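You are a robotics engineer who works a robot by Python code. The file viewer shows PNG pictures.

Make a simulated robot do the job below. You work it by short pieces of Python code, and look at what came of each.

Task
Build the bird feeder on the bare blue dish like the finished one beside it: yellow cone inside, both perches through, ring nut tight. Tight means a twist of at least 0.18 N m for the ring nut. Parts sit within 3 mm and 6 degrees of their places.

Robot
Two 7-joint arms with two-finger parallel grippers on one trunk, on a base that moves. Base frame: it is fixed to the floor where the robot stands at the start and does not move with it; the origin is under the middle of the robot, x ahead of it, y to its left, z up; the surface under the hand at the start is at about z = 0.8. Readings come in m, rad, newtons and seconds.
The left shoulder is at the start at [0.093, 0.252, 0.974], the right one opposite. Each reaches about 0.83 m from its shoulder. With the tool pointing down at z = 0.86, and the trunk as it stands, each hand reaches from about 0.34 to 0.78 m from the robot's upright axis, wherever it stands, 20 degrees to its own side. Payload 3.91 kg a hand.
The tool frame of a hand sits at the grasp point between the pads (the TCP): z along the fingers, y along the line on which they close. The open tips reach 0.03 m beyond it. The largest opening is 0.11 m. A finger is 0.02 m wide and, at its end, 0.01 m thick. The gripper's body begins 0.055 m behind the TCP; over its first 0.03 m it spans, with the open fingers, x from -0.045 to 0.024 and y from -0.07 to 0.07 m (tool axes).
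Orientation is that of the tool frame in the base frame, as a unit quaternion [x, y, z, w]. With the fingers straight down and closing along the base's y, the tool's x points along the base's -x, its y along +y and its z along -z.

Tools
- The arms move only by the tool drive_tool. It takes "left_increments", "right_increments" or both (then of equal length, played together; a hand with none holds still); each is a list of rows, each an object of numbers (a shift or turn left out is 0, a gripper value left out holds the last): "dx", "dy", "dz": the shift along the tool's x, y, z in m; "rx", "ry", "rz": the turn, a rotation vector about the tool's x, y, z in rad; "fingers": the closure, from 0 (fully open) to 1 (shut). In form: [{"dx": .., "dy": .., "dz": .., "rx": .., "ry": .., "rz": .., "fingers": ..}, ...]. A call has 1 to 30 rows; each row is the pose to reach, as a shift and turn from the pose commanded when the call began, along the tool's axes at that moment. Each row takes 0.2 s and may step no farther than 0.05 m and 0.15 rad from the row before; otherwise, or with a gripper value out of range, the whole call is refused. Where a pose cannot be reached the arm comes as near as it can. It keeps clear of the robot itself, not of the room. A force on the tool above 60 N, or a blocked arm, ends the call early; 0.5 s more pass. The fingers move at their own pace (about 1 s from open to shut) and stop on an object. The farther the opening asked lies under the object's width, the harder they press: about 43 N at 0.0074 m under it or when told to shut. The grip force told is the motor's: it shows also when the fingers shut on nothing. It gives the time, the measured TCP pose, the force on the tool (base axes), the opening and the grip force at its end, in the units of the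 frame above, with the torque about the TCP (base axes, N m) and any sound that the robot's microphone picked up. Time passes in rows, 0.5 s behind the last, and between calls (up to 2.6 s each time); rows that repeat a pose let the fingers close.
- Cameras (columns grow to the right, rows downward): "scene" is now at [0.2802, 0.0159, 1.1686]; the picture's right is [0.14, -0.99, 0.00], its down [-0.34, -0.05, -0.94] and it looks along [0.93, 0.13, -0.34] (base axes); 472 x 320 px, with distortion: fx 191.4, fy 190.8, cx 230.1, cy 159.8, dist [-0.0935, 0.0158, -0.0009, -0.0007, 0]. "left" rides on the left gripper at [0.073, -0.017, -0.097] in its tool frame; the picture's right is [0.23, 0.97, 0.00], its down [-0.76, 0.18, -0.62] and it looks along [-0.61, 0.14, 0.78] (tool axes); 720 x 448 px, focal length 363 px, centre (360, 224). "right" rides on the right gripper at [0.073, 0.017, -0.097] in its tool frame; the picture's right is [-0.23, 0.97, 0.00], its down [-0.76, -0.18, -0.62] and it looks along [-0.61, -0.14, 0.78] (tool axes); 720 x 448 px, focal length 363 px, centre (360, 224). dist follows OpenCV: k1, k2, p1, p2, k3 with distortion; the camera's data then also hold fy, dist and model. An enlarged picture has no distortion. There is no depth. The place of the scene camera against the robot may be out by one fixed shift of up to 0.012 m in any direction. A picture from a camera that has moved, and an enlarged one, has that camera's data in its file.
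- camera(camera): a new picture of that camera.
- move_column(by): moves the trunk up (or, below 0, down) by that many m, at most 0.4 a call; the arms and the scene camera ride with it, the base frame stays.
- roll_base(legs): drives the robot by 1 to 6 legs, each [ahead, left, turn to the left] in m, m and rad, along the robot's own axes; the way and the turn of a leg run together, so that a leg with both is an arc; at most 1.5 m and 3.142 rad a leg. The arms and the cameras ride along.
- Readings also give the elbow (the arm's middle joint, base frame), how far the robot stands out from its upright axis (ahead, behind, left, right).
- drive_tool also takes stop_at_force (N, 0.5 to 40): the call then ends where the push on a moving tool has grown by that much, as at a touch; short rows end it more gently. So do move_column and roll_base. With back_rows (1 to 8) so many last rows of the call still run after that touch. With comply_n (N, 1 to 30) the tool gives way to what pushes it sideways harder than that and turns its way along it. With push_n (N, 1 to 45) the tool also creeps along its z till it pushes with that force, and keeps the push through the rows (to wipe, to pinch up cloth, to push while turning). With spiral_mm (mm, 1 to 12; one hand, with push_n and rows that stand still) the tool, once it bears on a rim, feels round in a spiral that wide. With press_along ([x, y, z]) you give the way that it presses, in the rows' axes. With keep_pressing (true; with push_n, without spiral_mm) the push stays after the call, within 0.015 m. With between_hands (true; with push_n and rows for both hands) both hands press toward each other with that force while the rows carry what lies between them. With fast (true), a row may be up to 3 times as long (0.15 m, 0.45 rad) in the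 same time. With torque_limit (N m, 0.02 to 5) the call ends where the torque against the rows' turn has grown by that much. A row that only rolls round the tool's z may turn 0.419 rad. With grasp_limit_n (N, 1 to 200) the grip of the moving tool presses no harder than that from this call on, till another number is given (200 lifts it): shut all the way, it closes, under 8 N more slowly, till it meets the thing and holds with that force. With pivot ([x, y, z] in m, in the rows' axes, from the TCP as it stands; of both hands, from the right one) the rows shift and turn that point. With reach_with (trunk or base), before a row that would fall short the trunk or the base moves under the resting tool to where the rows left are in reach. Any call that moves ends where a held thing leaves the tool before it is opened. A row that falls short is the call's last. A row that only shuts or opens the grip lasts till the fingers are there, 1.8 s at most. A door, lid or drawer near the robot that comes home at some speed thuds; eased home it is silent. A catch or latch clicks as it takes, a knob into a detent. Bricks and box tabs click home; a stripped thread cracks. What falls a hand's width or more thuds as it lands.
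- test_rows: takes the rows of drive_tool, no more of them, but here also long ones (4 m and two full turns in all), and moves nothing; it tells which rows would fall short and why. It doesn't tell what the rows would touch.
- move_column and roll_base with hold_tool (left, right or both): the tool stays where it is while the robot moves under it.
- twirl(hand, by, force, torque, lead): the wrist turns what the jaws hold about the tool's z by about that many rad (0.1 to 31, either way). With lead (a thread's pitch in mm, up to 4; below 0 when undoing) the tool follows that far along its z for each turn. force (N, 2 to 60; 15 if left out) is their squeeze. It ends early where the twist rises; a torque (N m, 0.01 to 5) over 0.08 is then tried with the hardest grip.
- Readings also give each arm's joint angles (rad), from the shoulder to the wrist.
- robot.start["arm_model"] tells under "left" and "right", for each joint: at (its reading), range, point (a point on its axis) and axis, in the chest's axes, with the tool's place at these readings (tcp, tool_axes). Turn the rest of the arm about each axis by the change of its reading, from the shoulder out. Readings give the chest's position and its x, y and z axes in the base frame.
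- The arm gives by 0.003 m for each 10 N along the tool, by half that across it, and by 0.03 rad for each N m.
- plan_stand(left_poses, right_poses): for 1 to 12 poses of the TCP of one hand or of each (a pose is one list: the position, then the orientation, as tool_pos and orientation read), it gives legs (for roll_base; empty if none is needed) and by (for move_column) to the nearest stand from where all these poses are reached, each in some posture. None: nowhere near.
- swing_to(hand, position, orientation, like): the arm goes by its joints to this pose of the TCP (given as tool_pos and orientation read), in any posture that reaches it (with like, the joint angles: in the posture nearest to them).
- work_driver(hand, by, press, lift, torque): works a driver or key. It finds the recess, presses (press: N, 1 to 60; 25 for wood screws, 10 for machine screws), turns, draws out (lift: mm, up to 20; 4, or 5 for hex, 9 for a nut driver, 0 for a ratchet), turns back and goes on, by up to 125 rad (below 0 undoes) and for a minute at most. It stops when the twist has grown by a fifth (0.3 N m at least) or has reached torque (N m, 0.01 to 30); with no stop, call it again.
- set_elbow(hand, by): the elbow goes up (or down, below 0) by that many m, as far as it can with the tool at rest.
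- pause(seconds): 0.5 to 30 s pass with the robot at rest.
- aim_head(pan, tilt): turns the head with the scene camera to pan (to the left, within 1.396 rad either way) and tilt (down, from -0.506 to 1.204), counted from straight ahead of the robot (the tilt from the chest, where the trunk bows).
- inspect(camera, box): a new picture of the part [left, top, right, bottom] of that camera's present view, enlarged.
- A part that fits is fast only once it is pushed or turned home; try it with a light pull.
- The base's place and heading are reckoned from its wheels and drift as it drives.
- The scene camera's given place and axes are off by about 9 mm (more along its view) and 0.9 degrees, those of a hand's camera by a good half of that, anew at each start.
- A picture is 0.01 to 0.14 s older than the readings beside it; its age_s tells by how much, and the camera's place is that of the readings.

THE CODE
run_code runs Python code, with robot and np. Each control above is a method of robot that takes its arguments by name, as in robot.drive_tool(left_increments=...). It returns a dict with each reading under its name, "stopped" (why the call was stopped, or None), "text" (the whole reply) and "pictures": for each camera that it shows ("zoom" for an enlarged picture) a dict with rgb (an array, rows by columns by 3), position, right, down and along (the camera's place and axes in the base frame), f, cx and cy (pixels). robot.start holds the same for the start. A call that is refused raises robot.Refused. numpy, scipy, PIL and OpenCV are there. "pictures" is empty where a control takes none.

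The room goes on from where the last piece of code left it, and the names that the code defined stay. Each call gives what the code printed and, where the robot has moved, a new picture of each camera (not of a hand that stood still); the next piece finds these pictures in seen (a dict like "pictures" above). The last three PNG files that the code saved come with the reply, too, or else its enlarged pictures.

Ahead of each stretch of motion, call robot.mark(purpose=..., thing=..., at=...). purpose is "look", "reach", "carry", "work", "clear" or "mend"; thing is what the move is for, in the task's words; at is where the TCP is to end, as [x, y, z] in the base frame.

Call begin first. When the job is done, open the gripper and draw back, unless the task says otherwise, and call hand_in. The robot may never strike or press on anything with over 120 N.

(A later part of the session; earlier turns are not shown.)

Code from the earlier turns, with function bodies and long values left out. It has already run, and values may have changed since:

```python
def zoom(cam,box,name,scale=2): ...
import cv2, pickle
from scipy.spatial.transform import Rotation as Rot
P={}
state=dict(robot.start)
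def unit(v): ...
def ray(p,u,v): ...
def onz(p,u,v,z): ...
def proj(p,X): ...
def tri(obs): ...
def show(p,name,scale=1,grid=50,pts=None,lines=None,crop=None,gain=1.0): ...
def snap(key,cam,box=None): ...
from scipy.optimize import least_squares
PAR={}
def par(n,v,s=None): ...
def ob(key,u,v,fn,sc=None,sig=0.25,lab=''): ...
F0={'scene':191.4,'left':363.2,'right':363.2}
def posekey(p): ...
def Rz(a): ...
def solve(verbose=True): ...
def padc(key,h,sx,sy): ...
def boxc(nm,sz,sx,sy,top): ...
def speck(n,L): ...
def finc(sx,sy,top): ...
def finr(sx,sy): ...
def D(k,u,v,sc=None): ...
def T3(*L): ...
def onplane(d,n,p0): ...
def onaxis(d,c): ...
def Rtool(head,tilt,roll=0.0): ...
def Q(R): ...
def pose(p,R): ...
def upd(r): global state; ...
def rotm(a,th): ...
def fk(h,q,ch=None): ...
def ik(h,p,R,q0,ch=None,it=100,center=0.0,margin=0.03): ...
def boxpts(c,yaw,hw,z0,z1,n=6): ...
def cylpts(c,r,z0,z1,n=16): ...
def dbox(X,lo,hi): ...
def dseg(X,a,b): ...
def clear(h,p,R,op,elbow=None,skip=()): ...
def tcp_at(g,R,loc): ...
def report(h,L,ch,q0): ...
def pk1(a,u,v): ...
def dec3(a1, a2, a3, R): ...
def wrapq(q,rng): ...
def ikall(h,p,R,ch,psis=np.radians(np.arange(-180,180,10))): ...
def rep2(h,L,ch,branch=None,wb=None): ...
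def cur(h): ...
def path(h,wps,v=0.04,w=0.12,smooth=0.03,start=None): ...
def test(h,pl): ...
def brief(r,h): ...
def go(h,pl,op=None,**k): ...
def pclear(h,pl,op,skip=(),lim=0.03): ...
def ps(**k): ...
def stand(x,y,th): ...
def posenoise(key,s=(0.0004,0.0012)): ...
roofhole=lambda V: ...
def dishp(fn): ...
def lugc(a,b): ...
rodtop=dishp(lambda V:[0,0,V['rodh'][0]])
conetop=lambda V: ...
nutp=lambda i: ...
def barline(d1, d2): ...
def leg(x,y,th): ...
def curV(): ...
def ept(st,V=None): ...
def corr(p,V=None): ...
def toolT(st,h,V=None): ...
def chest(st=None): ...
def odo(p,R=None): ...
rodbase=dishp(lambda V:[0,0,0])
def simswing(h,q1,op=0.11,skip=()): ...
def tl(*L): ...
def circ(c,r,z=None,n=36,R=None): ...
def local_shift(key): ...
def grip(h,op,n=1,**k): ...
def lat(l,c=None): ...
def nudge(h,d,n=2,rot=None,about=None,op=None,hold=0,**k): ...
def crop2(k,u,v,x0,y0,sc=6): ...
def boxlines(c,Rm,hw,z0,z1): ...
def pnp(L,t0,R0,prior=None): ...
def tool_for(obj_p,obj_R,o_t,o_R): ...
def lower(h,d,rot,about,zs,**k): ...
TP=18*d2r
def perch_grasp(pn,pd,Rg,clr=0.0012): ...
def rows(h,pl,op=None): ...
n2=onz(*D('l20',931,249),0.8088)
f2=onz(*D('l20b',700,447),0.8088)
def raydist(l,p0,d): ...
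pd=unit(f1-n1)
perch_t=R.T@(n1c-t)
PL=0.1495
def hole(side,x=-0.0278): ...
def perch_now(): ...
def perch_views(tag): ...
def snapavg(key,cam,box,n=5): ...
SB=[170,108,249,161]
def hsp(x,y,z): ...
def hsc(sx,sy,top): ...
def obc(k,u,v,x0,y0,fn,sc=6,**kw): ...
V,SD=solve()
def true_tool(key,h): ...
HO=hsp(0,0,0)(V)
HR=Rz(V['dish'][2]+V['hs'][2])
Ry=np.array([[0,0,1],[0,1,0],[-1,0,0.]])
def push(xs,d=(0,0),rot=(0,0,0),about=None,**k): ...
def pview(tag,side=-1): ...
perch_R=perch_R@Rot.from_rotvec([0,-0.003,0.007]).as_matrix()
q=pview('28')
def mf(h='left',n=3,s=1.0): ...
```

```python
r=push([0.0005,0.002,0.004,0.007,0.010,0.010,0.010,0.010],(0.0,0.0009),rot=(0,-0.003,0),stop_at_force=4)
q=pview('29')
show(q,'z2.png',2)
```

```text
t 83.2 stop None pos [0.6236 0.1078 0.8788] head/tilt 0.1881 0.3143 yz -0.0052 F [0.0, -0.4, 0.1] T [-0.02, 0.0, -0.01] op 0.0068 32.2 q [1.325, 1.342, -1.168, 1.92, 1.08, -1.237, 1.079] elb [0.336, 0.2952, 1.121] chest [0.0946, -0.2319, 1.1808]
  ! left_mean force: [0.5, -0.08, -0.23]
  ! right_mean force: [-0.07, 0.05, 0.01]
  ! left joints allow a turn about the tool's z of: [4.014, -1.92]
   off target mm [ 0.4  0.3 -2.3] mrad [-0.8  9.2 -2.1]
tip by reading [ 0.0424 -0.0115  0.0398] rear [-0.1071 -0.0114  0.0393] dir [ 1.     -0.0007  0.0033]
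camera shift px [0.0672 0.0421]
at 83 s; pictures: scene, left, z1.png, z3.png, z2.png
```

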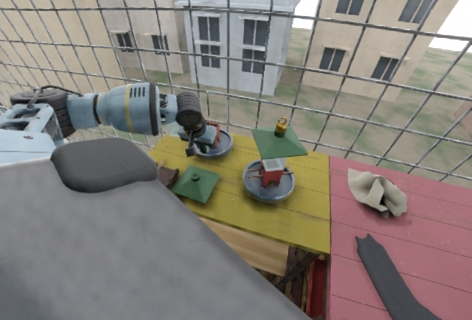

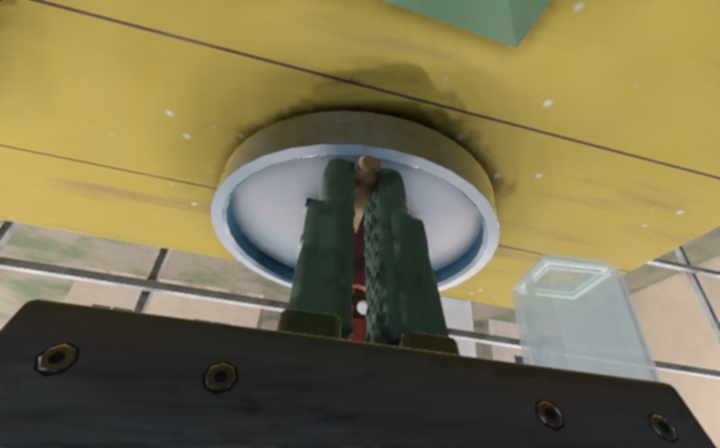

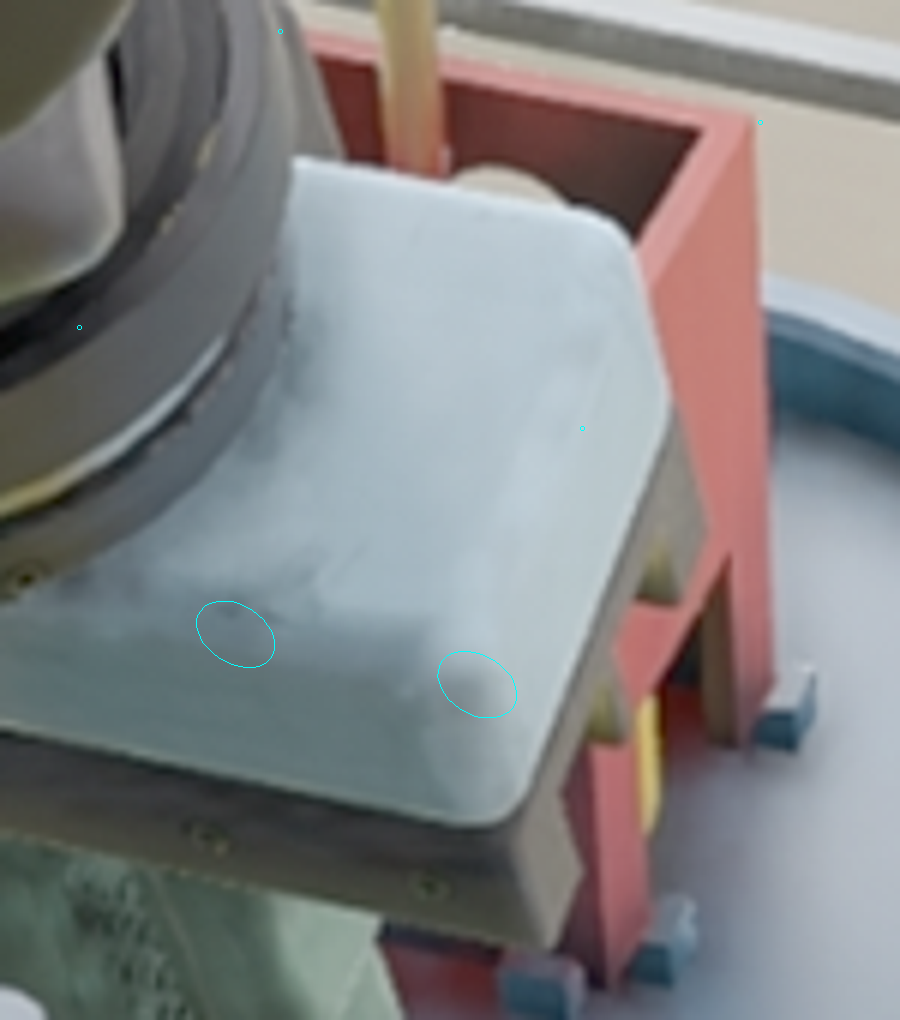

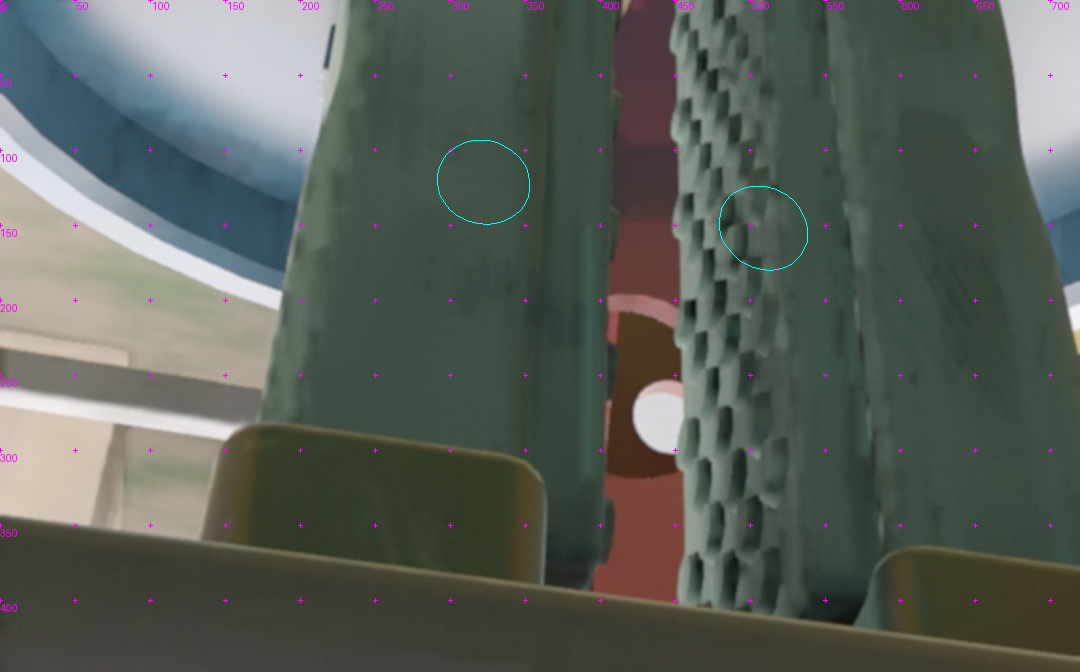

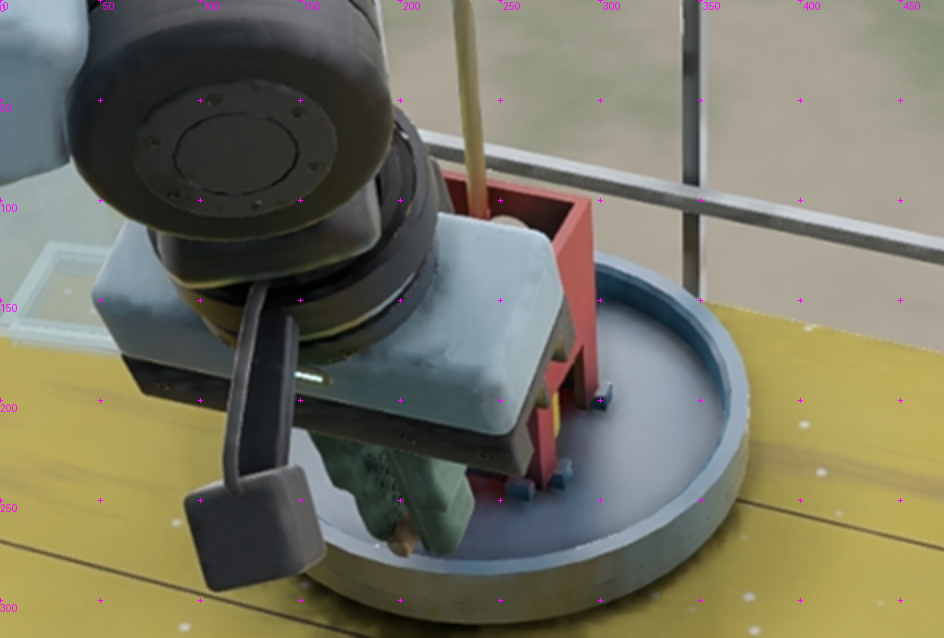

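```python
def find_speck(cam,X,key,rad=60):
    full=corr(snap('_f',cam)); u,v=proj(full,X)[0]; H,W=full['rgb'].shape[:2]
    if not(4<u<W-4 and 4<v<H-4) or (X-full['position'])@full['along']<0: return None
    w,h=W//6,H//6+1; x0=int(np.clip(u-w/2,0,W-w));y0=int(np.clip(v-h/2,0,H-h))
    p=corr(snap(key,cam,[x0,y0,x0+w,y0+h])); u,v=proj(p,X)[0]
    b=cv2.GaussianBlur(p['rgb'][:,:,2].astype(np.float32),(0,0),1.5)
    yy,xx=np.mgrid[:b.shape[0],:b.shape[1]]; m=(xx-u)**2+(yy-v)**2<(rad if cam!='scene' else 14)**2*0.25*(4 if cam=='scene' else 1)
    if m.sum()<20: return None
    rgb=np.median(p['rgb'][m],0)
    if rgb[0]-rgb[2]<35: return None
    bg=np.median(b[m]); pk=b[m].max()
    if pk-bg<25: return None
    mm=m&(b>bg+0.5*(pk-bg)); nlab,lab=cv2.connectedComponents(mm.astype(np.uint8))
    if nlab!=2 or mm.sum()>0.4*m.sum(): return None
    return xx[mm].mean(),yy[mm].mean()
def locate(h,extra=(),names=('k1','k2','k3','k4','k5','k6','k7','k8')):
    L=list(extra)
    for n in names:
        X=np.r_[V[n],V['zt'][0]]; key='%s_%s_%.1f'%(h,n,state['time_s']); uv=find_speck(h,X,key)
        if uv is not None: L.append((X,(key,uv[0],uv[1],1)))
    nk=posekey(P[L[0][1][0]]); PAR.pop(nk,None)
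    sg=np.array([0.0008]*3+[0.002]*3) if h!='scene' else np.array([0.003]*3+[0.002]*3)
    def f(x):
        V2=curV(); V2[nk]=x; r=[]
        for X,l in L:
            _,u,v=D(*l); q=corr(P[l[0]],V2); r.append((proj(q,X)[0]-[u,v])*F0[h]/q['f']/(0.5 if h!='scene' else 0.12))
        return np.r_[np.concatenate(r),x/sg]
    s=least_squares(f,np.zeros(6),x_scale=0.001,loss='soft_l1',f_scale=2); print('locate',len(L),s.fun[:-6].round(1),s.x)
    par(nk,np.zeros(6),sg); PAR[nk][0]=s.x
    return true_tool(L[0][1][0],h) if h!='scene' else None
tt,RR=locate('left'); n=tt+RR@perch_t; x=(HR.T@(n-HO)); print('rear true',x)
dx=-0.0739-x[0]; print(dx)
r=push([0.002,0.005,0.009,0.014,0.019,0.024,0.028,dx,dx,dx],(0,0),stop_at_force=4)
tt,RR=locate('left'); print('rear true',HR.T@(tt+RR@perch_t-HO))
q=pview('30'); show(q,'z2.png',2)
```

```text
locate 7 [ 0.1 -1.1 -0.   0.2 -0.9  0.1 -0.3  0.4 -0.3  0.2  0.3  0.3  0.5  0.6] [-0.001  -0.0002 -0.0004 -0.0017 -0.0006 -0.0009]
rear true [-0.1072 -0.0125  0.0396]
0.03327109327537517
t 85.5 stop None pos [0.6553 0.1153 0.8801] head/tilt 0.1881 0.3143 yz -0.0052 F [0.5, -0.6, 0.3] T [-0.02, -0.01, -0.02] op 0.0068 31.8 q [1.349, 1.278, -1.148, 1.785, 1.105, -1.244, 0.986] elb [0.3524, 0.2864, 1.111] chest [0.0946, -0.232, 1.1808]
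  ! left_mean force: [0.31, -0.17, -0.13]
  ! right_mean force: [-0.09, -0.12, -0.04]
  ! left joints allow a turn about the tool's z of: [4.014, -2.094]
   off target mm [-0.9  1.1  1.3] mrad [0. 0. 0.]
locate 5 [-0.4 -0.2 -0.1  0.5 -0.   0.3  0.6  0.4  0.1 -0.5] [-0.0002 -0.0002 -0.0005 -0.0015  0.0003  0.0012]
rear true [-0.0749 -0.0104  0.0409]
tip by reading [ 0.075  -0.0103  0.0411] rear [-0.0745 -0.0102  0.0406] dir [ 1.     -0.0007  0.0033]
camera shift px [-0.0148  0.0588]
at 86 s; pictures: scene, left, z1.png, z3.png, z2.png
```

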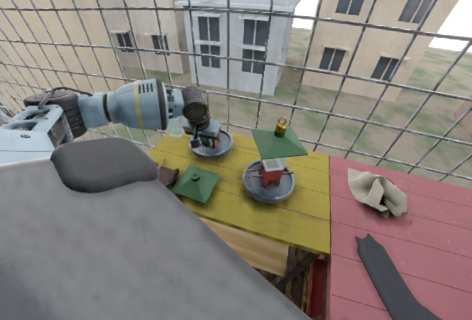

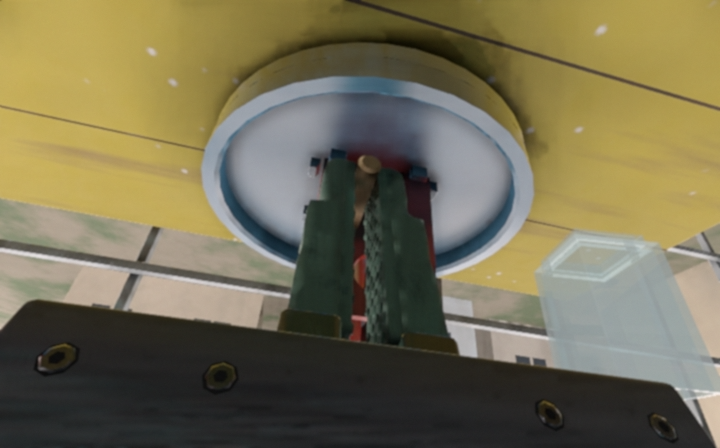

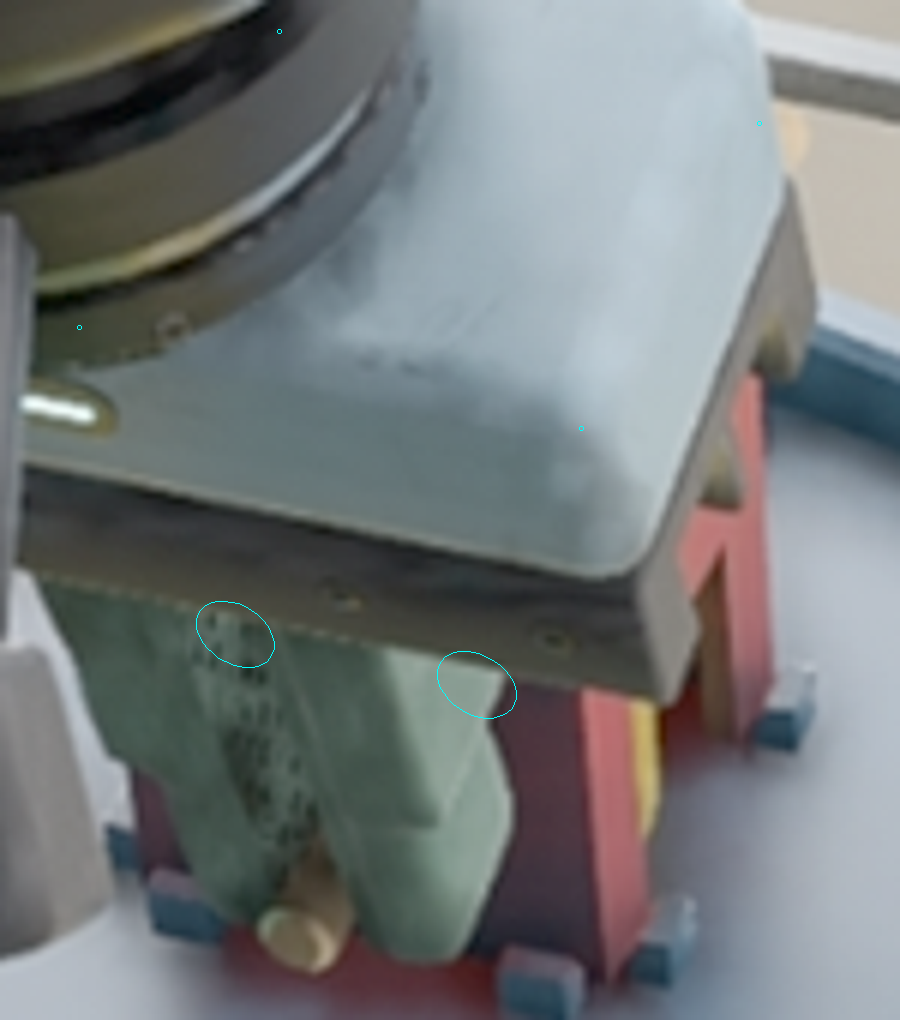

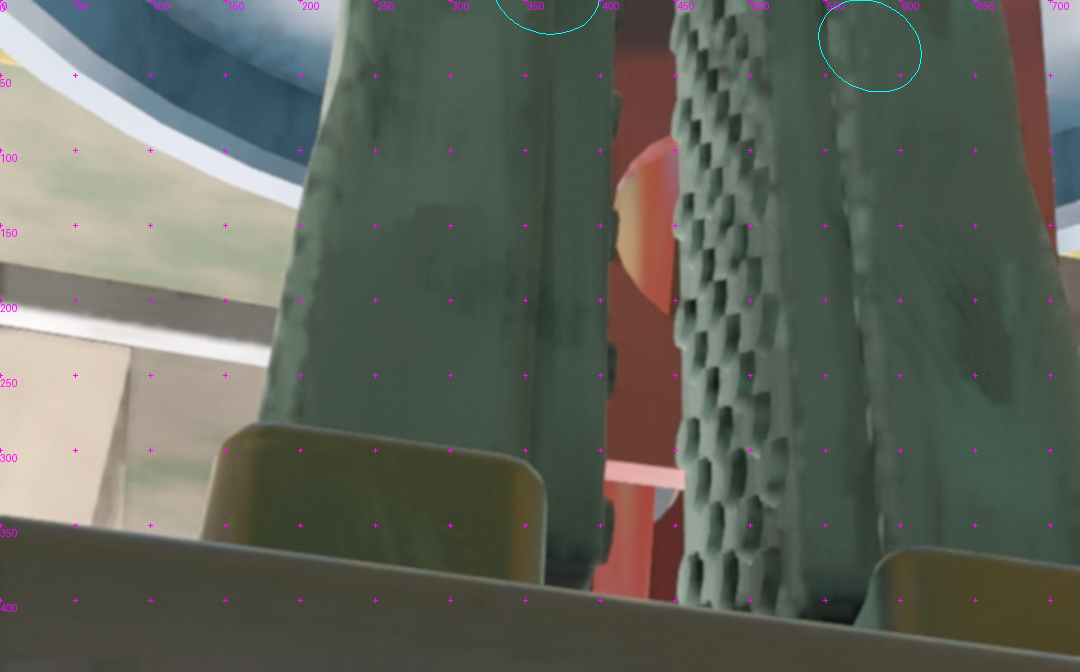

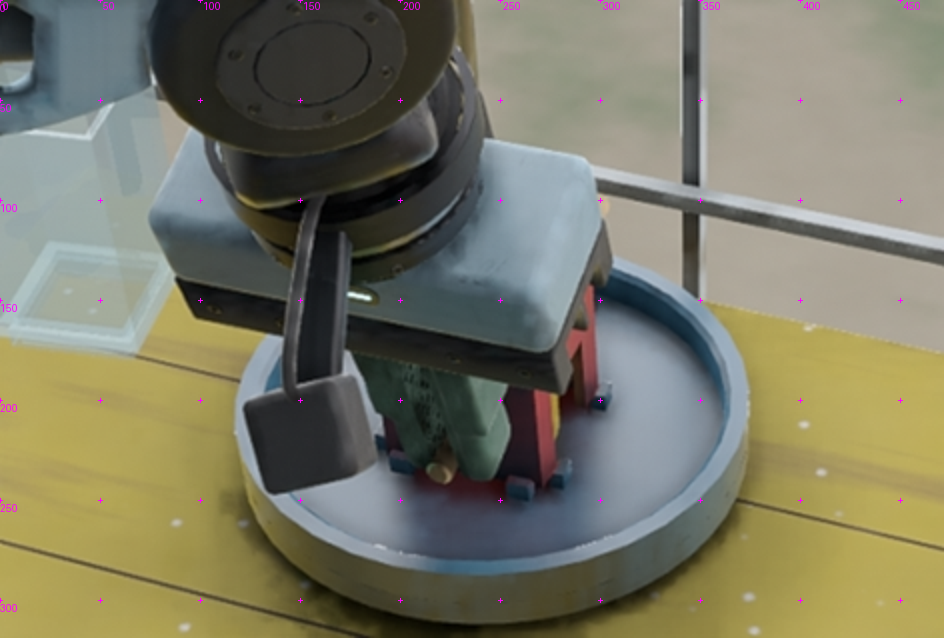

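```python
r=push([0.0004,0.0008],(-0.002,0.0))
robot.mark(purpose='clear',thing='first perch',at=odo(cur('left')[0]+[-0.02,0,0.04]))
r=grip('left',0.024)
pd2=unit(f2-n2); Rg=Rtool(np.arctan2(pd2[1],pd2[0])-0.003,TP); pg=perch_grasp(n2,pd2,Rg,0.0015)
t,R=cur('left')
pl=path('left',[(t-0.04*R[:,2],R),(pg+[0.03,0,0.075],Rg),(pg+[0,0,0.014],Rg)],v=0.035,smooth=0.02); pl+=pl[-1:]; test('left',pl+[(pg,Rg)]); pclear('left',pl,0.024)
robot.mark(purpose='reach',thing='second perch',at=odo(pg))
r=go('left',pl)
show(snap('l31','left',[260,90,500,240]),'z2.png',1.5)
show(snap('l31b','left',[260,215,440,327]),'z3.png',1.5)
p=snapavg('s31','scene',SB); show(p,'z1.png',6,crop=(170,80,320,250),grid=10,gain=1.5)
```

```text
t 86.0 stop None pos [0.6569 0.1127 0.8807] head/tilt 0.1904 0.3145 yz -0.0036 F [0.4, -0.8, -0.3] T [0.0, -0.02, 0.0] op 0.0068 31.9 q [1.351, 1.272, -1.148, 1.782, 1.101, -1.25, 0.988] elb [0.3504, 0.2862, 1.1075] chest [0.0947, -0.2319, 1.1808]
  ! left joints allow a turn about the tool's z of: [4.014, -2.094]
   off target mm [ 0.4 -0.8  0.6] mrad [1.7 0.2 2.3]
t 86.6 stop None pos [0.6571 0.1128 0.8808] head/tilt 0.1904 0.3145 yz -0.0036 F [-0.3, -0.7, 0.0] T [0.0, 0.02, 0.0] op 0.0237 0.0 q [1.351, 1.272, -1.148, 1.782, 1.101, -1.25, 0.988] elb [0.3504, 0.2862, 1.1075] chest [0.0946, -0.2319, 1.1808]
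  ! left_mean force: [-0.14, -0.01, 0.05]
  ! right_mean force: [-0.14, -0.25, -0.15]
  ! left joints allow a turn about the tool's z of: [4.014, -2.094]
13 rows: every row is in reach
{'red': ('fing+', 0.023, 0)}
t 89.4 stop None pos [0.4192 0.2214 0.847 ] head/tilt 0.1624 0.3164 yz -0.0013 F [-0.1, -0.7, -0.1] T [-0.06, 0.04, 0.04] op 0.0237 0.2 q [1.196, 1.977, -1.607, 2.328, 0.808, -0.667, 1.201] elb [0.18, 0.3355, 1.2452] chest [0.0945, -0.232, 1.1809]
  ! left joints allow a turn about the tool's z of: [6.283, -2.618]
   off target mm [-0.4 -1.3 -0.3] mrad [-0.9 -2.4 -2.1]
at 89 s; pictures: scene, left, z2.png, z3.png, z1.png
```

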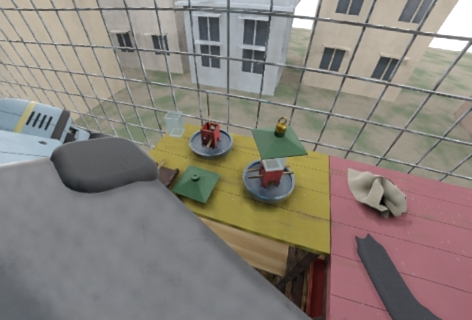

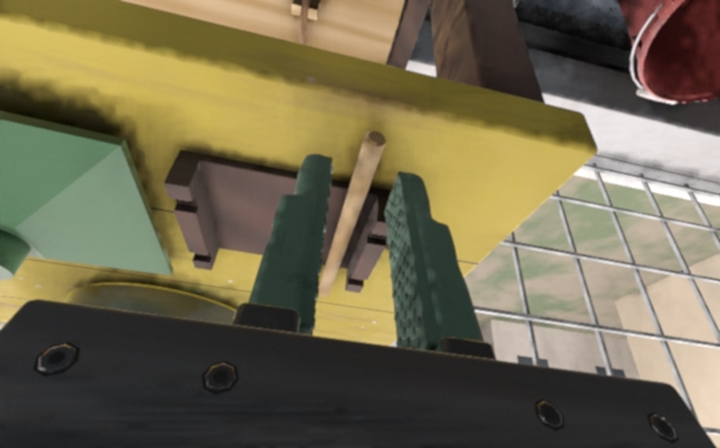

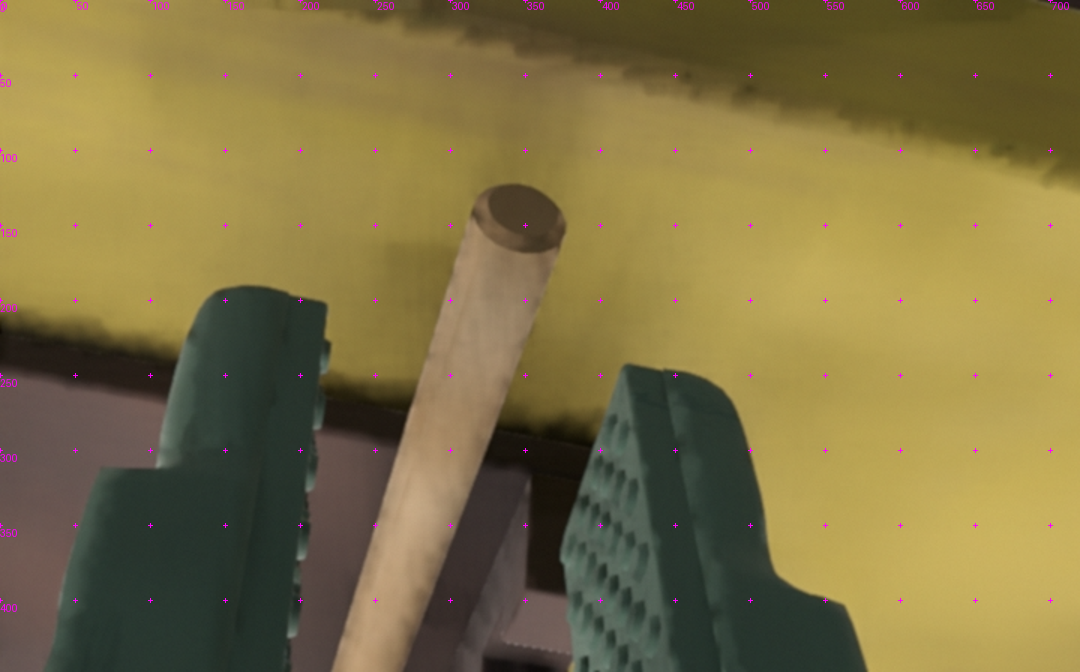

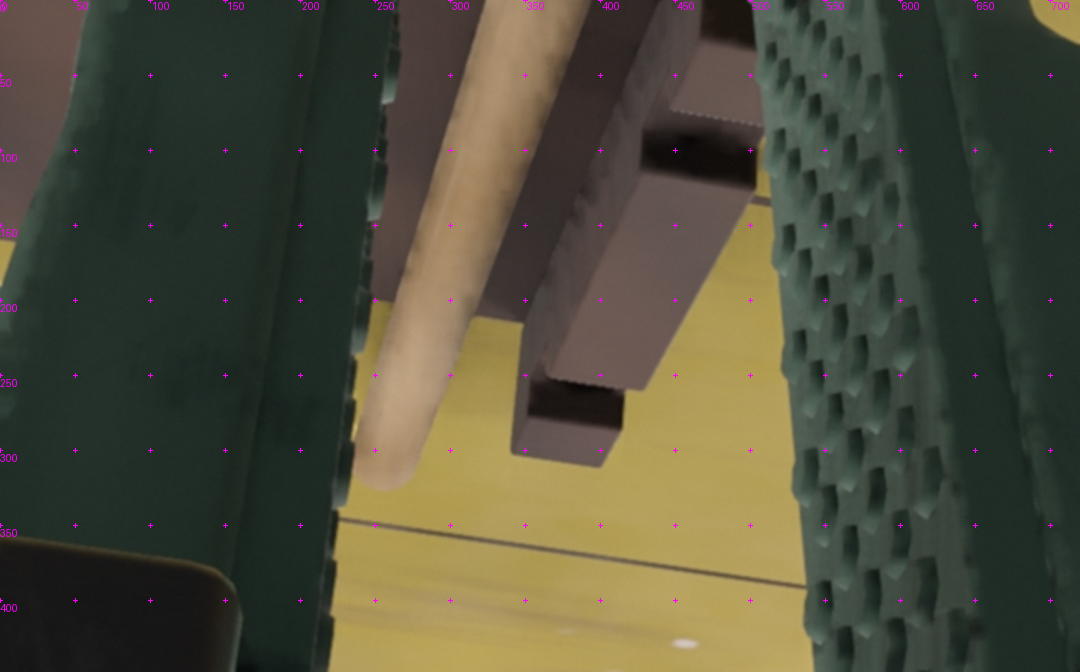

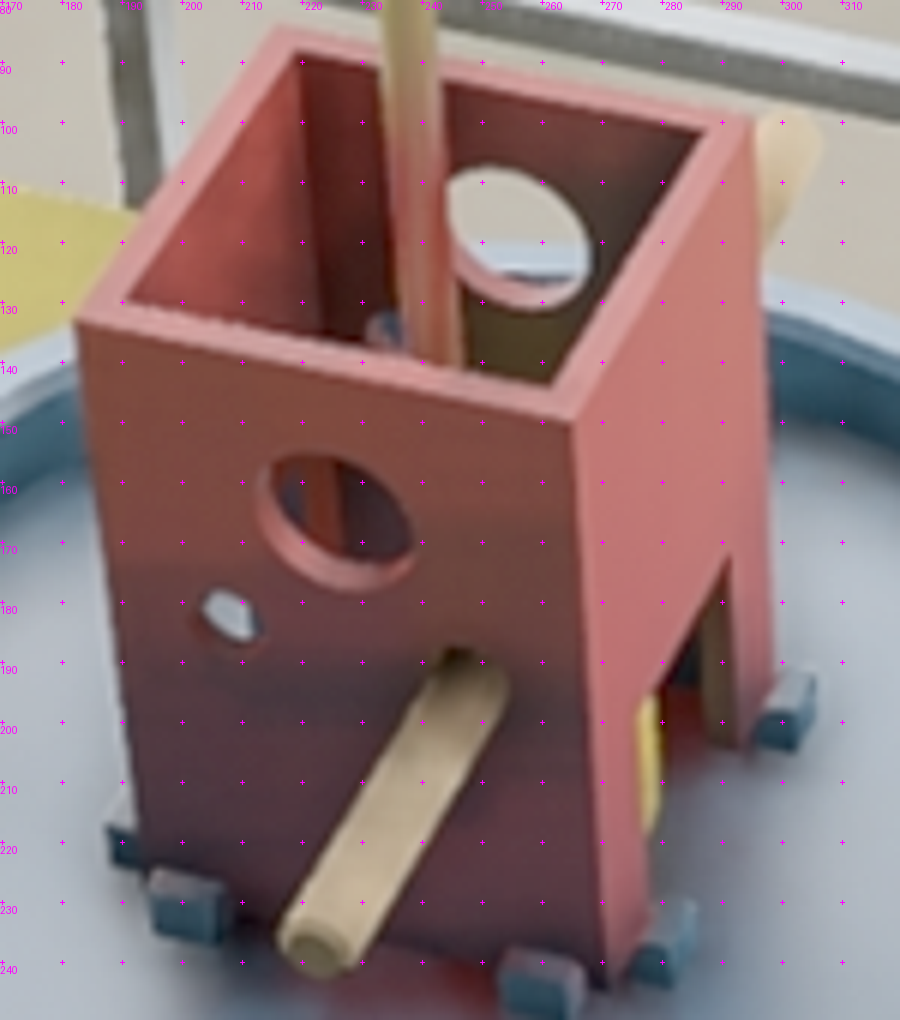

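```python
def C(k,u,v): return crop2(k,u,v,170,80)
locate('scene',extra=[(lugc(a_,b_)(V),C('s31',u,v)) for a_,b_,u,v in [('0','-o',795,752),('0','-i',757,746),('-1','-o',673,984)]])
HO0,HR0=HO.copy(),HR.copy()
a,_,hh=V['redsz']
HO,HR=pnp([([sx*a,sy*a,top*hh],C('s31',u,v)) for (sx,sy,top),u,v in [((-1,1,1),73,319),((-1,-1,1),572,422),((1,-1,1),755,116),((1,1,1),275,24),((-1,-1,0),610,990)]],HO0,HR0,prior=[.005,.005,1e-5,1e-5,1e-5,.05])
RB=rodbase(V);RT=rodtop(V);Rd=Rz(V['dish'][2])
print('housing vs dish',Rd.T@(HO-RB),Rot.from_matrix(Rd.T@HR).as_rotvec())
print('perch1 rear',HR.T@(onz(*D(*C('s31',315,954)),HO[2]+0.0412)-HO))
n2=onz(*D('l31',522,210),0.8088); f2=onz(*D('l31b',385,468),0.8088); pd2=unit(f2-n2); print(n2,f2,np.linalg.norm(f2-n2),np.arctan2(pd2[1],pd2[0]))
Rg=Rtool(np.arctan2(pd2[1],pd2[0])-0.005,TP); pg=perch_grasp(n2,pd2,Rg,0.0015)
r=go('left',path('left',[(pg,Rg)],v=0.005),stop_at_force=4)
show(snap('l32','left',[260,130,460,255]),'z1.png',1.5)
show(snap('l32b','left',[260,235,440,347]),'z2.png',1.5)
```

```text
locate 7 [-0.1  0.2 -0.6 -0.4 -0.4  0.7  0.7  0.3 -0.2 -0.7  0.3  0.2  0.1 -0.2] [-0.0003 -0.0006  0.0035  0.0002 -0.0003 -0.0005]
pnp res [-0.04 -0.01  0.06 -0.03 -0.    0.   -0.   -0.01 -0.01  0.07]
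housing vs dish [ 0.0003  0.0004 -0.    ] [-0.     -0.     -0.0008]
perch1 rear [-0.0731 -0.0144  0.0412]
[0.4104 0.2213 0.8088] [0.5597 0.2467 0.8088] 0.15141786620625022 0.16824640849438863
t 90.5 stop None pos [0.4214 0.2221 0.8337] head/tilt 0.1627 0.3146 yz 0.0008 F [0.0, 0.5, -0.3] T [-0.02, -0.02, -0.04] op 0.0237 0.0 q [1.196, 1.939, -1.635, 2.293, 0.768, -0.653, 1.229] elb [0.1872, 0.338, 1.237] chest [0.0946, -0.2319, 1.1809]
  ! left joints allow a turn about the tool's z of: [6.283, -2.618]
   off target mm [ 1.3 -1.2  0.4] mrad [ 0.9 -0.3 -0.5]
at 91 s; pictures: scene, left, z1.png, z2.png
```

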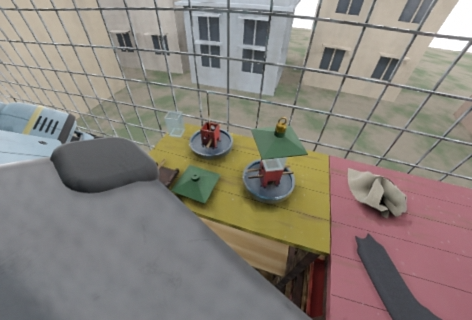

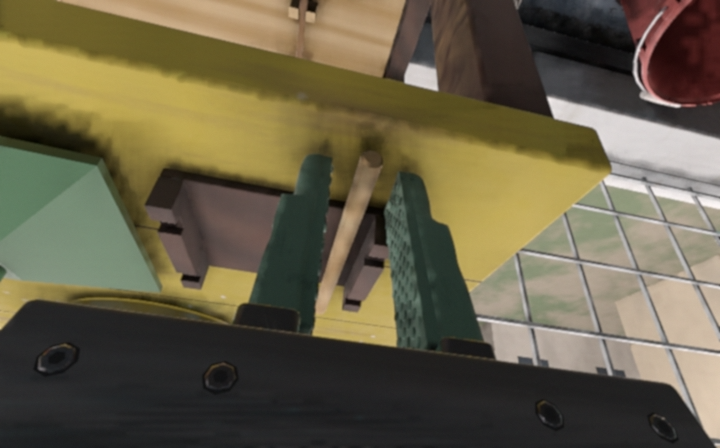

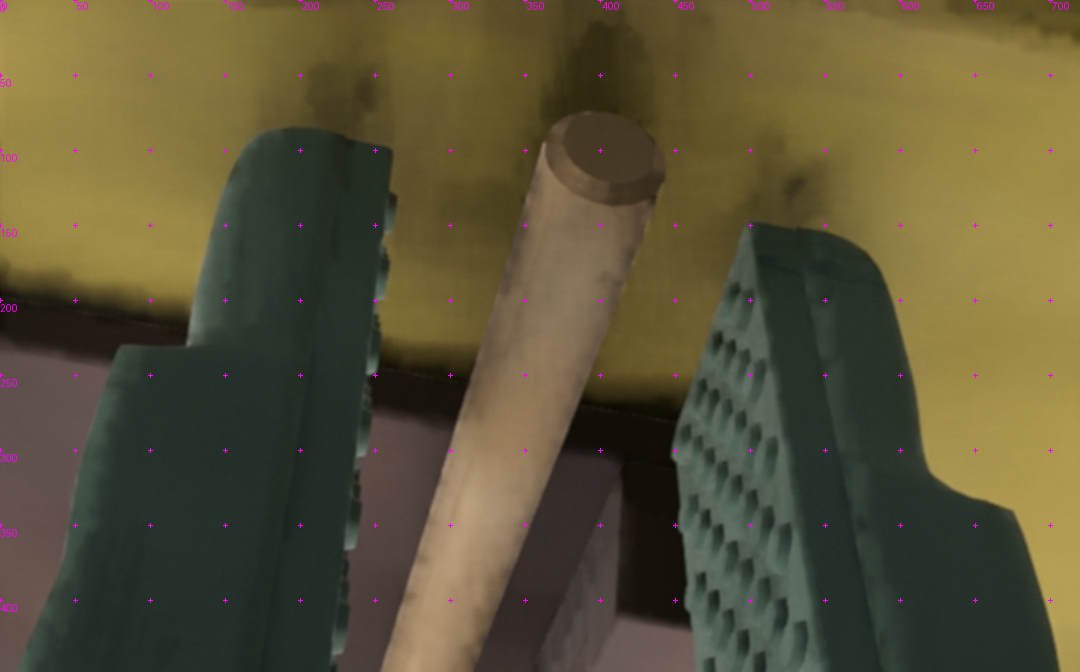

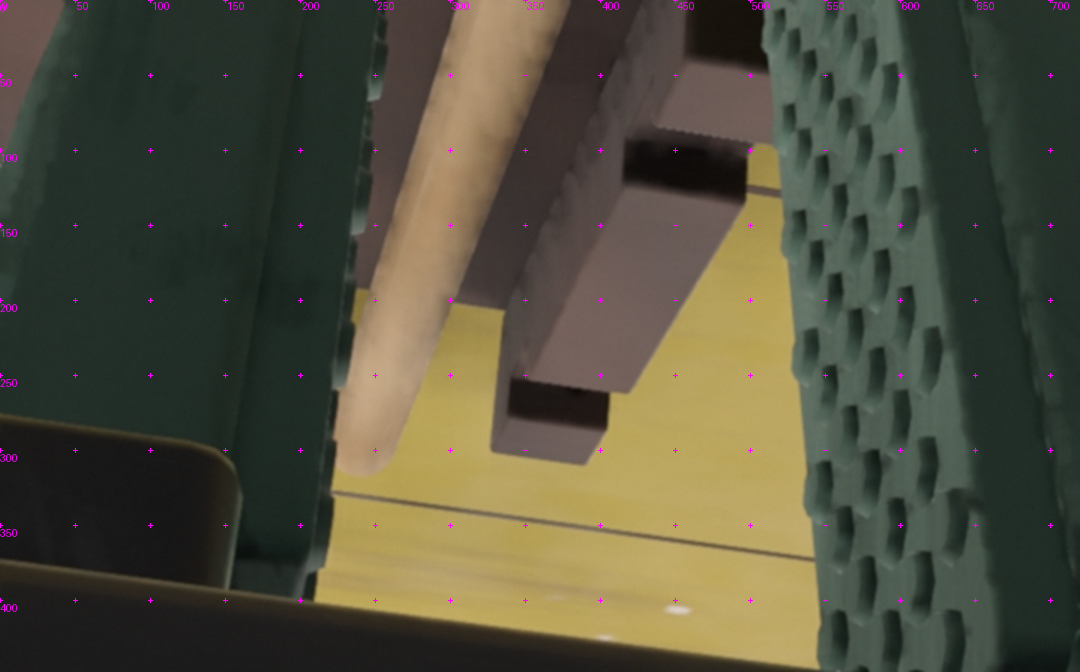

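```python
t,R=cur('left'); n2c=onz(*D('l32',608,146),0.8088); f2c=onz(*D('l32b',363,452),0.8088); print(R.T@(n2c-t),R.T@unit(f2c-n2c),np.linalg.norm(f2c-n2c))
r=grip('left',0,grasp_limit_n=30)
show(snap('l33','left',[260,130,460,255]),'z3.png',1.5)
t,R=cur('left'); perch_t=R.T@(n2c-t); perch_t[1]=-0.0006
ax=unit([-np.cos(0.313),0.006,np.sin(0.313)]); ay=unit(np.array([0,1,0.])-ax*ax[1]); perch_R=np.stack([ax,ay,np.cross(ax,ay)],1)
def hole(side,x=-0.0278): return HO+HR@[x,side*0.0139,0.0417]
goal=tool_for(hole(1,-0.0278-0.006-PL),HR,perch_t,perch_R)
pl=path('left',[(t+[0,0,0.055],R),(goal[0]+HR@[-0.02,0.0,0.012],goal[1]),(goal[0]+HR@[-0.008,0.0,0.0],goal[1]),goal],v=0.02,smooth=0.006); pl+=[goal]; test('left',pl); pclear('left',pl,0.008)
```

```text
[0.0164 0.0009 0.0208] [-0.9509  0.0069  0.3094] 0.15278737967870382
t 91.6 stop None pos [0.4221 0.2235 0.8337] head/tilt 0.1643 0.3164 yz -0.0016 F [0.8, 0.2, -0.8] T [-0.02, -0.02, -0.01] op 0.0066 35.0 q [1.196, 1.939, -1.632, 2.292, 0.77, -0.653, 1.227] elb [0.1872, 0.338, 1.237] chest [0.0946, -0.2319, 1.1809]
  ! left_mean force: [-0.15, -0.06, 0.13]
  ! right_mean force: [0.15, -0.18, 0.02]
  ! left joints allow a turn about the tool's z of: [6.283, -2.618]
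14 rows: every row is in reach
{'roof': ('fing-', 0.015, 11)}
at 92 s; pictures: scene, left, z3.png
```

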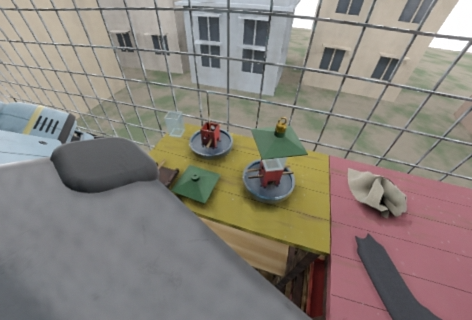

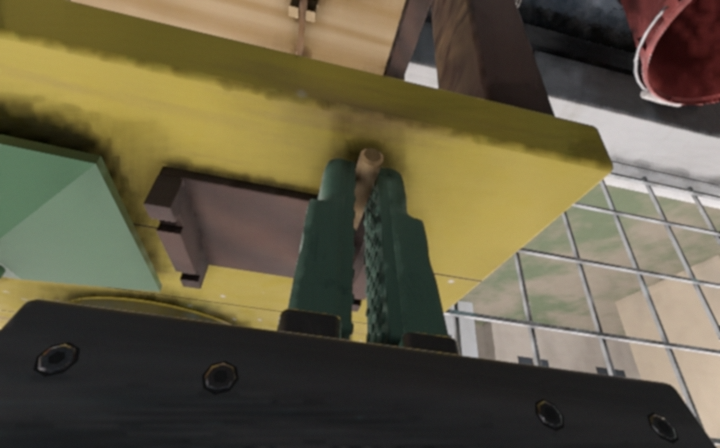

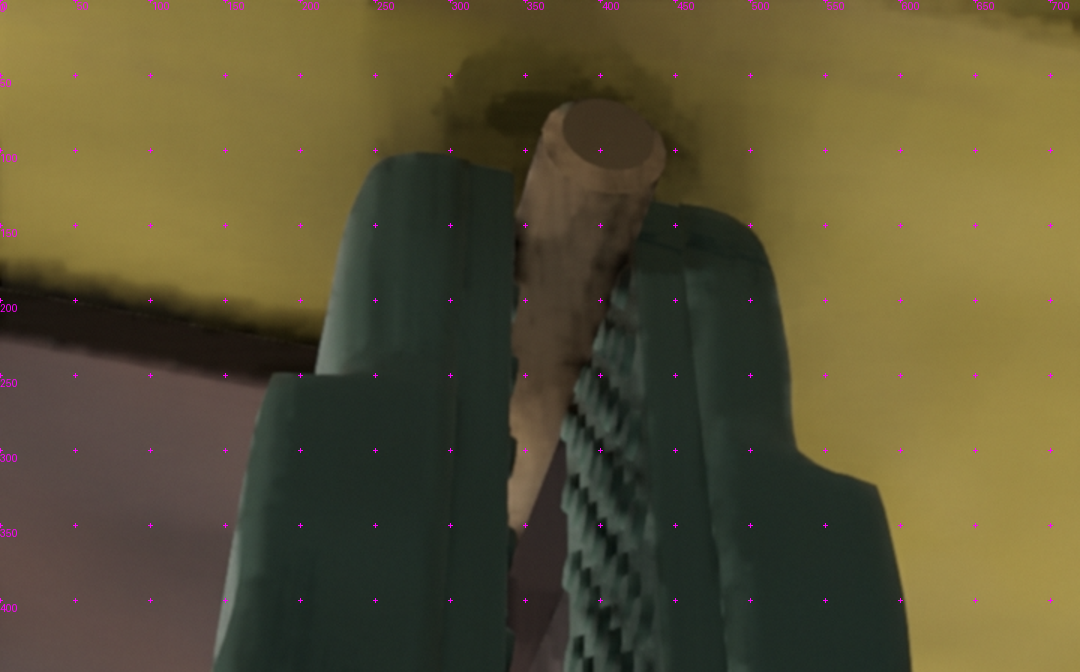

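```python
def orth(M): return Rot.from_matrix(M).as_matrix()
MOUNT={}
for h,k in [('left','s0_left'),('right','s0_right')]:
    p=P[k]; t,R=toolT(p['state'],h); MOUNT[h]=(R.T@(p['position']-t),R.T@orth(np.stack([p['right'],p['down'],p['along']],1)))
print(MOUNT)
def pic_tool(p,corrected=False):
    mt,mR=MOUNT[p['cam']]; R=orth(np.stack([p['right'],p['down'],p['along']],1))@mR.T; te,Re=ept(p['state']); return te+Re@(p['position']-R@mt),Re@R
for k in ['l6','l9','l10','l11','l14','l16','l17','l18','l19','l20','l21','l22','l23','l23h','l24','l25','l26','l27','l28','l29','l30','l31','l32','l33']:
    t,R=toolT(P[k]['state'],'left'); t2,R2=pic_tool(P[k]); print(k,((t2-t)*1000).round(1),(Rot.from_matrix(R2@R.T).as_rotvec()*1000).round(1),P[k]['age_s'])
```

```text
{'left': (array([ 0.0732, -0.018 , -0.098 ]), array([[ 0.2297, -0.7606, -0.6072],
       [ 0.9733,  0.1806,  0.1419],
       [ 0.0017, -0.6236,  0.7818]])), 'right': (array([ 0.0724,  0.0168, -0.0983]), array([[-0.2272, -0.7613, -0.6073],
       [ 0.9738, -0.1768, -0.1428],
       [ 0.0013, -0.6239,  0.7815]]))}
l6 [ 1.   0.6 -0.1] [ 1.3 -0.7 -4.7] 0.042
l9 [ 0.8 -1.6 -1.2] [ 2.8 -1.9  1.3] 0.045
l10 [ 0.6  1.1 -0.5] [ 2.5 -1.5 -2.6] 0.042
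l11 [ 0.5 -0.4 -1.5] [ 3.3 -0.1 -4.3] 0.033
l14 [ 1.1 -0.3 -0.1] [3.7 0.8 0.7] 0.037
l16 [-0.5  0.8 -1.2] [ 3.3  1.5 -3.1] 0.036
l17 [-0.2 -0.4  0.2] [ 2.3  2.6 -0.7] 0.041
l18 [ 0.8 -0.4 -1.2] [ 2.7  3.  -1.8] 0.02
l19 [ 1.4 -1.1 -1.9] [ 0.6  1.2 -4.1] 0.046
l20 [-1.1 -0.3 -1.3] [ 0.1  2.9 -2.7] 0.04
l21 [ 1.4  0.6 -1.7] [ 1.3  1.3 -0.3] 0.047
l22 [-0.3 -0.  -2.4] [ 3.   1.  -2.1] 0.048
l23 [ 0.   0.8 -1.2] [3.5 2.3 0.4] 0.021
l23h [ 0.   0.8 -1.2] [3.5 2.3 0.4] 0.021
l24 [ 0.5  0.7 -2.1] [ 2.6  0.1 -1.7] 0.033
l25 [ 1.   0.3 -1.9] [ 2.6  1.6 -2.6] 0.028
l26 [-0.2  0.4 -0.5] [ 2.4  3.4 -0.1] 0.02
l27 [ 0.8  0.3 -1.7] [3.4 1.4 0.5] 0.046
l28 [-0.3 -0.1 -2.8] [ 2.3  1.1 -1. ] 0.049
l29 [-0.1  0.8  0.4] [ 1.6  2.  -0.6] 0.034
l30 [ 1.4 -0.4 -0.1] [-1.2  0.7 -0.2] 0.019
l31 [-1.2  0.1 -0.4] [ 3.3  1.4 -0.2] 0.021
l32 [ 0.7  1.2 -0.1] [ 2.4  1.8 -0.5] 0.033
l33 [ 0.7 -0.  -1.3] [ 2.4  3.5 -4.4] 0.029
at 92 s; pictures: none, as the robot has not moved
```

```python
MT={}
for h,k in [('left','s0_left'),('right','s0_right')]:
    q=corr(P[k]); t,R=toolT(P[k]['state'],h); MT[h]=(R.T@(q['position']-t),R.T@orth(np.stack([q['right'],q['down'],q['along']],1)))
def true_tool(key,h=None):
    q=corr(P[key]); mt,mR=MT[q['cam']]; R=orth(np.stack([q['right'],q['down'],q['along']],1))@mR.T; return q['position']-R@mt,R
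def cur(h):
    snap('_c',h); return true_tool('_c')
# first perch, re-evaluated in this frame
t,R=true_tool('l22'); pt1=R.T@(onz(*D('l22',596,173),0.8088)-t); print('perch1 in hand',pt1,R.T@pd)
ax1=R.T@pd; ax1[1]=0.006
for k in ['l23','l24','l25','l26','l27','l28','l29','l30']:
    t,R=true_tool(k); n=HR.T@(t+R@pt1-HO); d=HR.T@R@ax1; print(k,n,n+PL*d)
t,R=true_tool('l17'); print('red in hand', R.T@Rz(0.9632))
t,R=true_tool('l32'); print(R.T@(n2c-t),R.T@unit(f2c-n2c))
t,R=true_tool('l33'); perch_t=R.T@(onz(*D('l33',608,134),0.8088)-t); print(perch_t,R.T@pd2)
```

```text
perch1 in hand [ 0.0164 -0.0003  0.0183] [-0.9504  0.0018  0.3112]
l23 [-0.1827 -0.0143  0.0433] [-0.0332 -0.0137  0.0426]
l24 [-0.1763 -0.0132  0.0425] [-0.0268 -0.0127  0.042 ]
l25 [-0.1644 -0.0154  0.0432] [-0.0149 -0.015   0.0424]
l26 [-0.1294 -0.0139  0.0425] [ 0.0201 -0.0135  0.042 ]
l27 [-0.1206 -0.0133  0.041 ] [ 0.0289 -0.0127  0.0411]
l28 [-0.1183 -0.0131  0.0408] [ 0.0312 -0.0128  0.0407]
l29 [-0.1077 -0.0132  0.0425] [ 0.0418 -0.0128  0.0422]
l30 [-0.0741 -0.0124  0.0433] [ 0.0754 -0.012   0.0431]
red in hand [[-0.8187  0.0083 -0.5742]
 [ 0.0069  1.      0.0046]
 [ 0.5742 -0.0002 -0.8187]]
[0.0173 0.0003 0.0205] [-0.9513  0.0069  0.3081]
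[ 0.019  -0.0002  0.0187] [-0.9513  0.0078  0.3082]
at 92 s; pictures: none, as the robot has not moved
```

```python
perch_t=np.array([0.0187,-0.0002,0.019]); ax=unit([-0.9513,0.006,0.3085]); ay=unit(np.array([0,1,0.])-ax*ax[1]); perch_R=np.stack([ax,ay,np.cross(ax,ay)],1)
def hole(side,x=-0.0278): return HO+HR@[x,side*0.0139,0.0418]
t,R=cur('left')
goal=tool_for(hole(1,-0.0278-0.007-PL),HR,perch_t,perch_R)
pl=path('left',[(t+[0,0,0.055],R),(goal[0]+HR@[-0.02,0.0,0.012],goal[1]),(goal[0]+HR@[-0.008,0.0,0.0],goal[1]),goal],v=0.02,smooth=0.006); pl+=[goal]
robot.mark(purpose='carry',thing='second perch',at=odo(tool_for(hole(1,-PL/2),HR,perch_t,perch_R)[0]))
r=go('left',pl)
def pview(tag,ref='s31'):
    try: locate('left')
    except Exception as e: print('no locate',e)
    n,d=perch_now(); print('tip',HR.T@(n+PL*d-HO),'rear',HR.T@(n-HO),'dir',HR.T@d)
    p=snapavg('s'+tag,'scene',SB,4)
    q=corr(P[ref]); q['rgb']=p['rgb']
    g=lambda k:cv2.cvtColor(P[k]['rgb'][130:310,340:470],cv2.COLOR_RGB2GRAY).astype(np.float32)
    w=np.eye(2,3,dtype=np.float32)
    try: cv2.findTransformECC(g(ref),g('s'+tag),w,cv2.MOTION_TRANSLATION)
    except Exception as e: print('ecc failed')
    print('camera shift px',w[:,2]); q['cx']+=w[0,2]; q['cy']+=w[1,2]
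    show(q,'z1.png',6,crop=(170,80,320,250),grid=0,gain=1.5,lines=[circ(hole(s),0.0045,R=HR@Ry) for s in(-1,1)]+[circ(n+PL*d,0.0032,R=HR@Ry),circ(n+(PL-0.015)*d,0.004,R=HR@Ry)],pts=[HO+HR@[i*a,j*a,hh] for i in(-1,1) for j in(-1,1)])
    show(q,'z2.png',12,crop=(165,155,245,225),grid=0,gain=1.5)
    show(corr(snap('l'+tag,'left',[230,215,450,352])),'z3.png',1.5,gain=1.3,lines=[circ(hole(s),0.0045,R=HR@Ry) for s in(-1,1)])
    return q
q=pview('34')
```

```text
t 94.6 stop None pos [0.5435 0.1212 0.8803] head/tilt 0.1872 0.3081 yz 0.0020 F [1.0, 0.4, 0.0] T [0.0, -0.01, -0.03] op 0.0066 35.2 q [1.25, 1.555, -1.218, 2.194, 1.031, -1.155, 1.218] elb [0.282, 0.3241, 1.1573] chest [0.0946, -0.2319, 1.181]
  ! left joints allow a turn about the tool's z of: [4.189, -1.745]
   off target mm [-2.   2.   0.1] mrad [1.  5.8 1.6]
locate 4 [-0.4 -0.3  0.2  0.1 -0.2  0.3  0.1  0.3] [-0.0007  0.0006  0.0001 -0.0013 -0.0006 -0.0005]
tip [-0.0358  0.016   0.042 ] rear [-0.1853  0.0157  0.0426] dir [ 1.      0.0015 -0.0041]
camera shift px [0.0361 0.0264]
at 95 s; pictures: scene, left, z1.png, z2.png, z3.png
```

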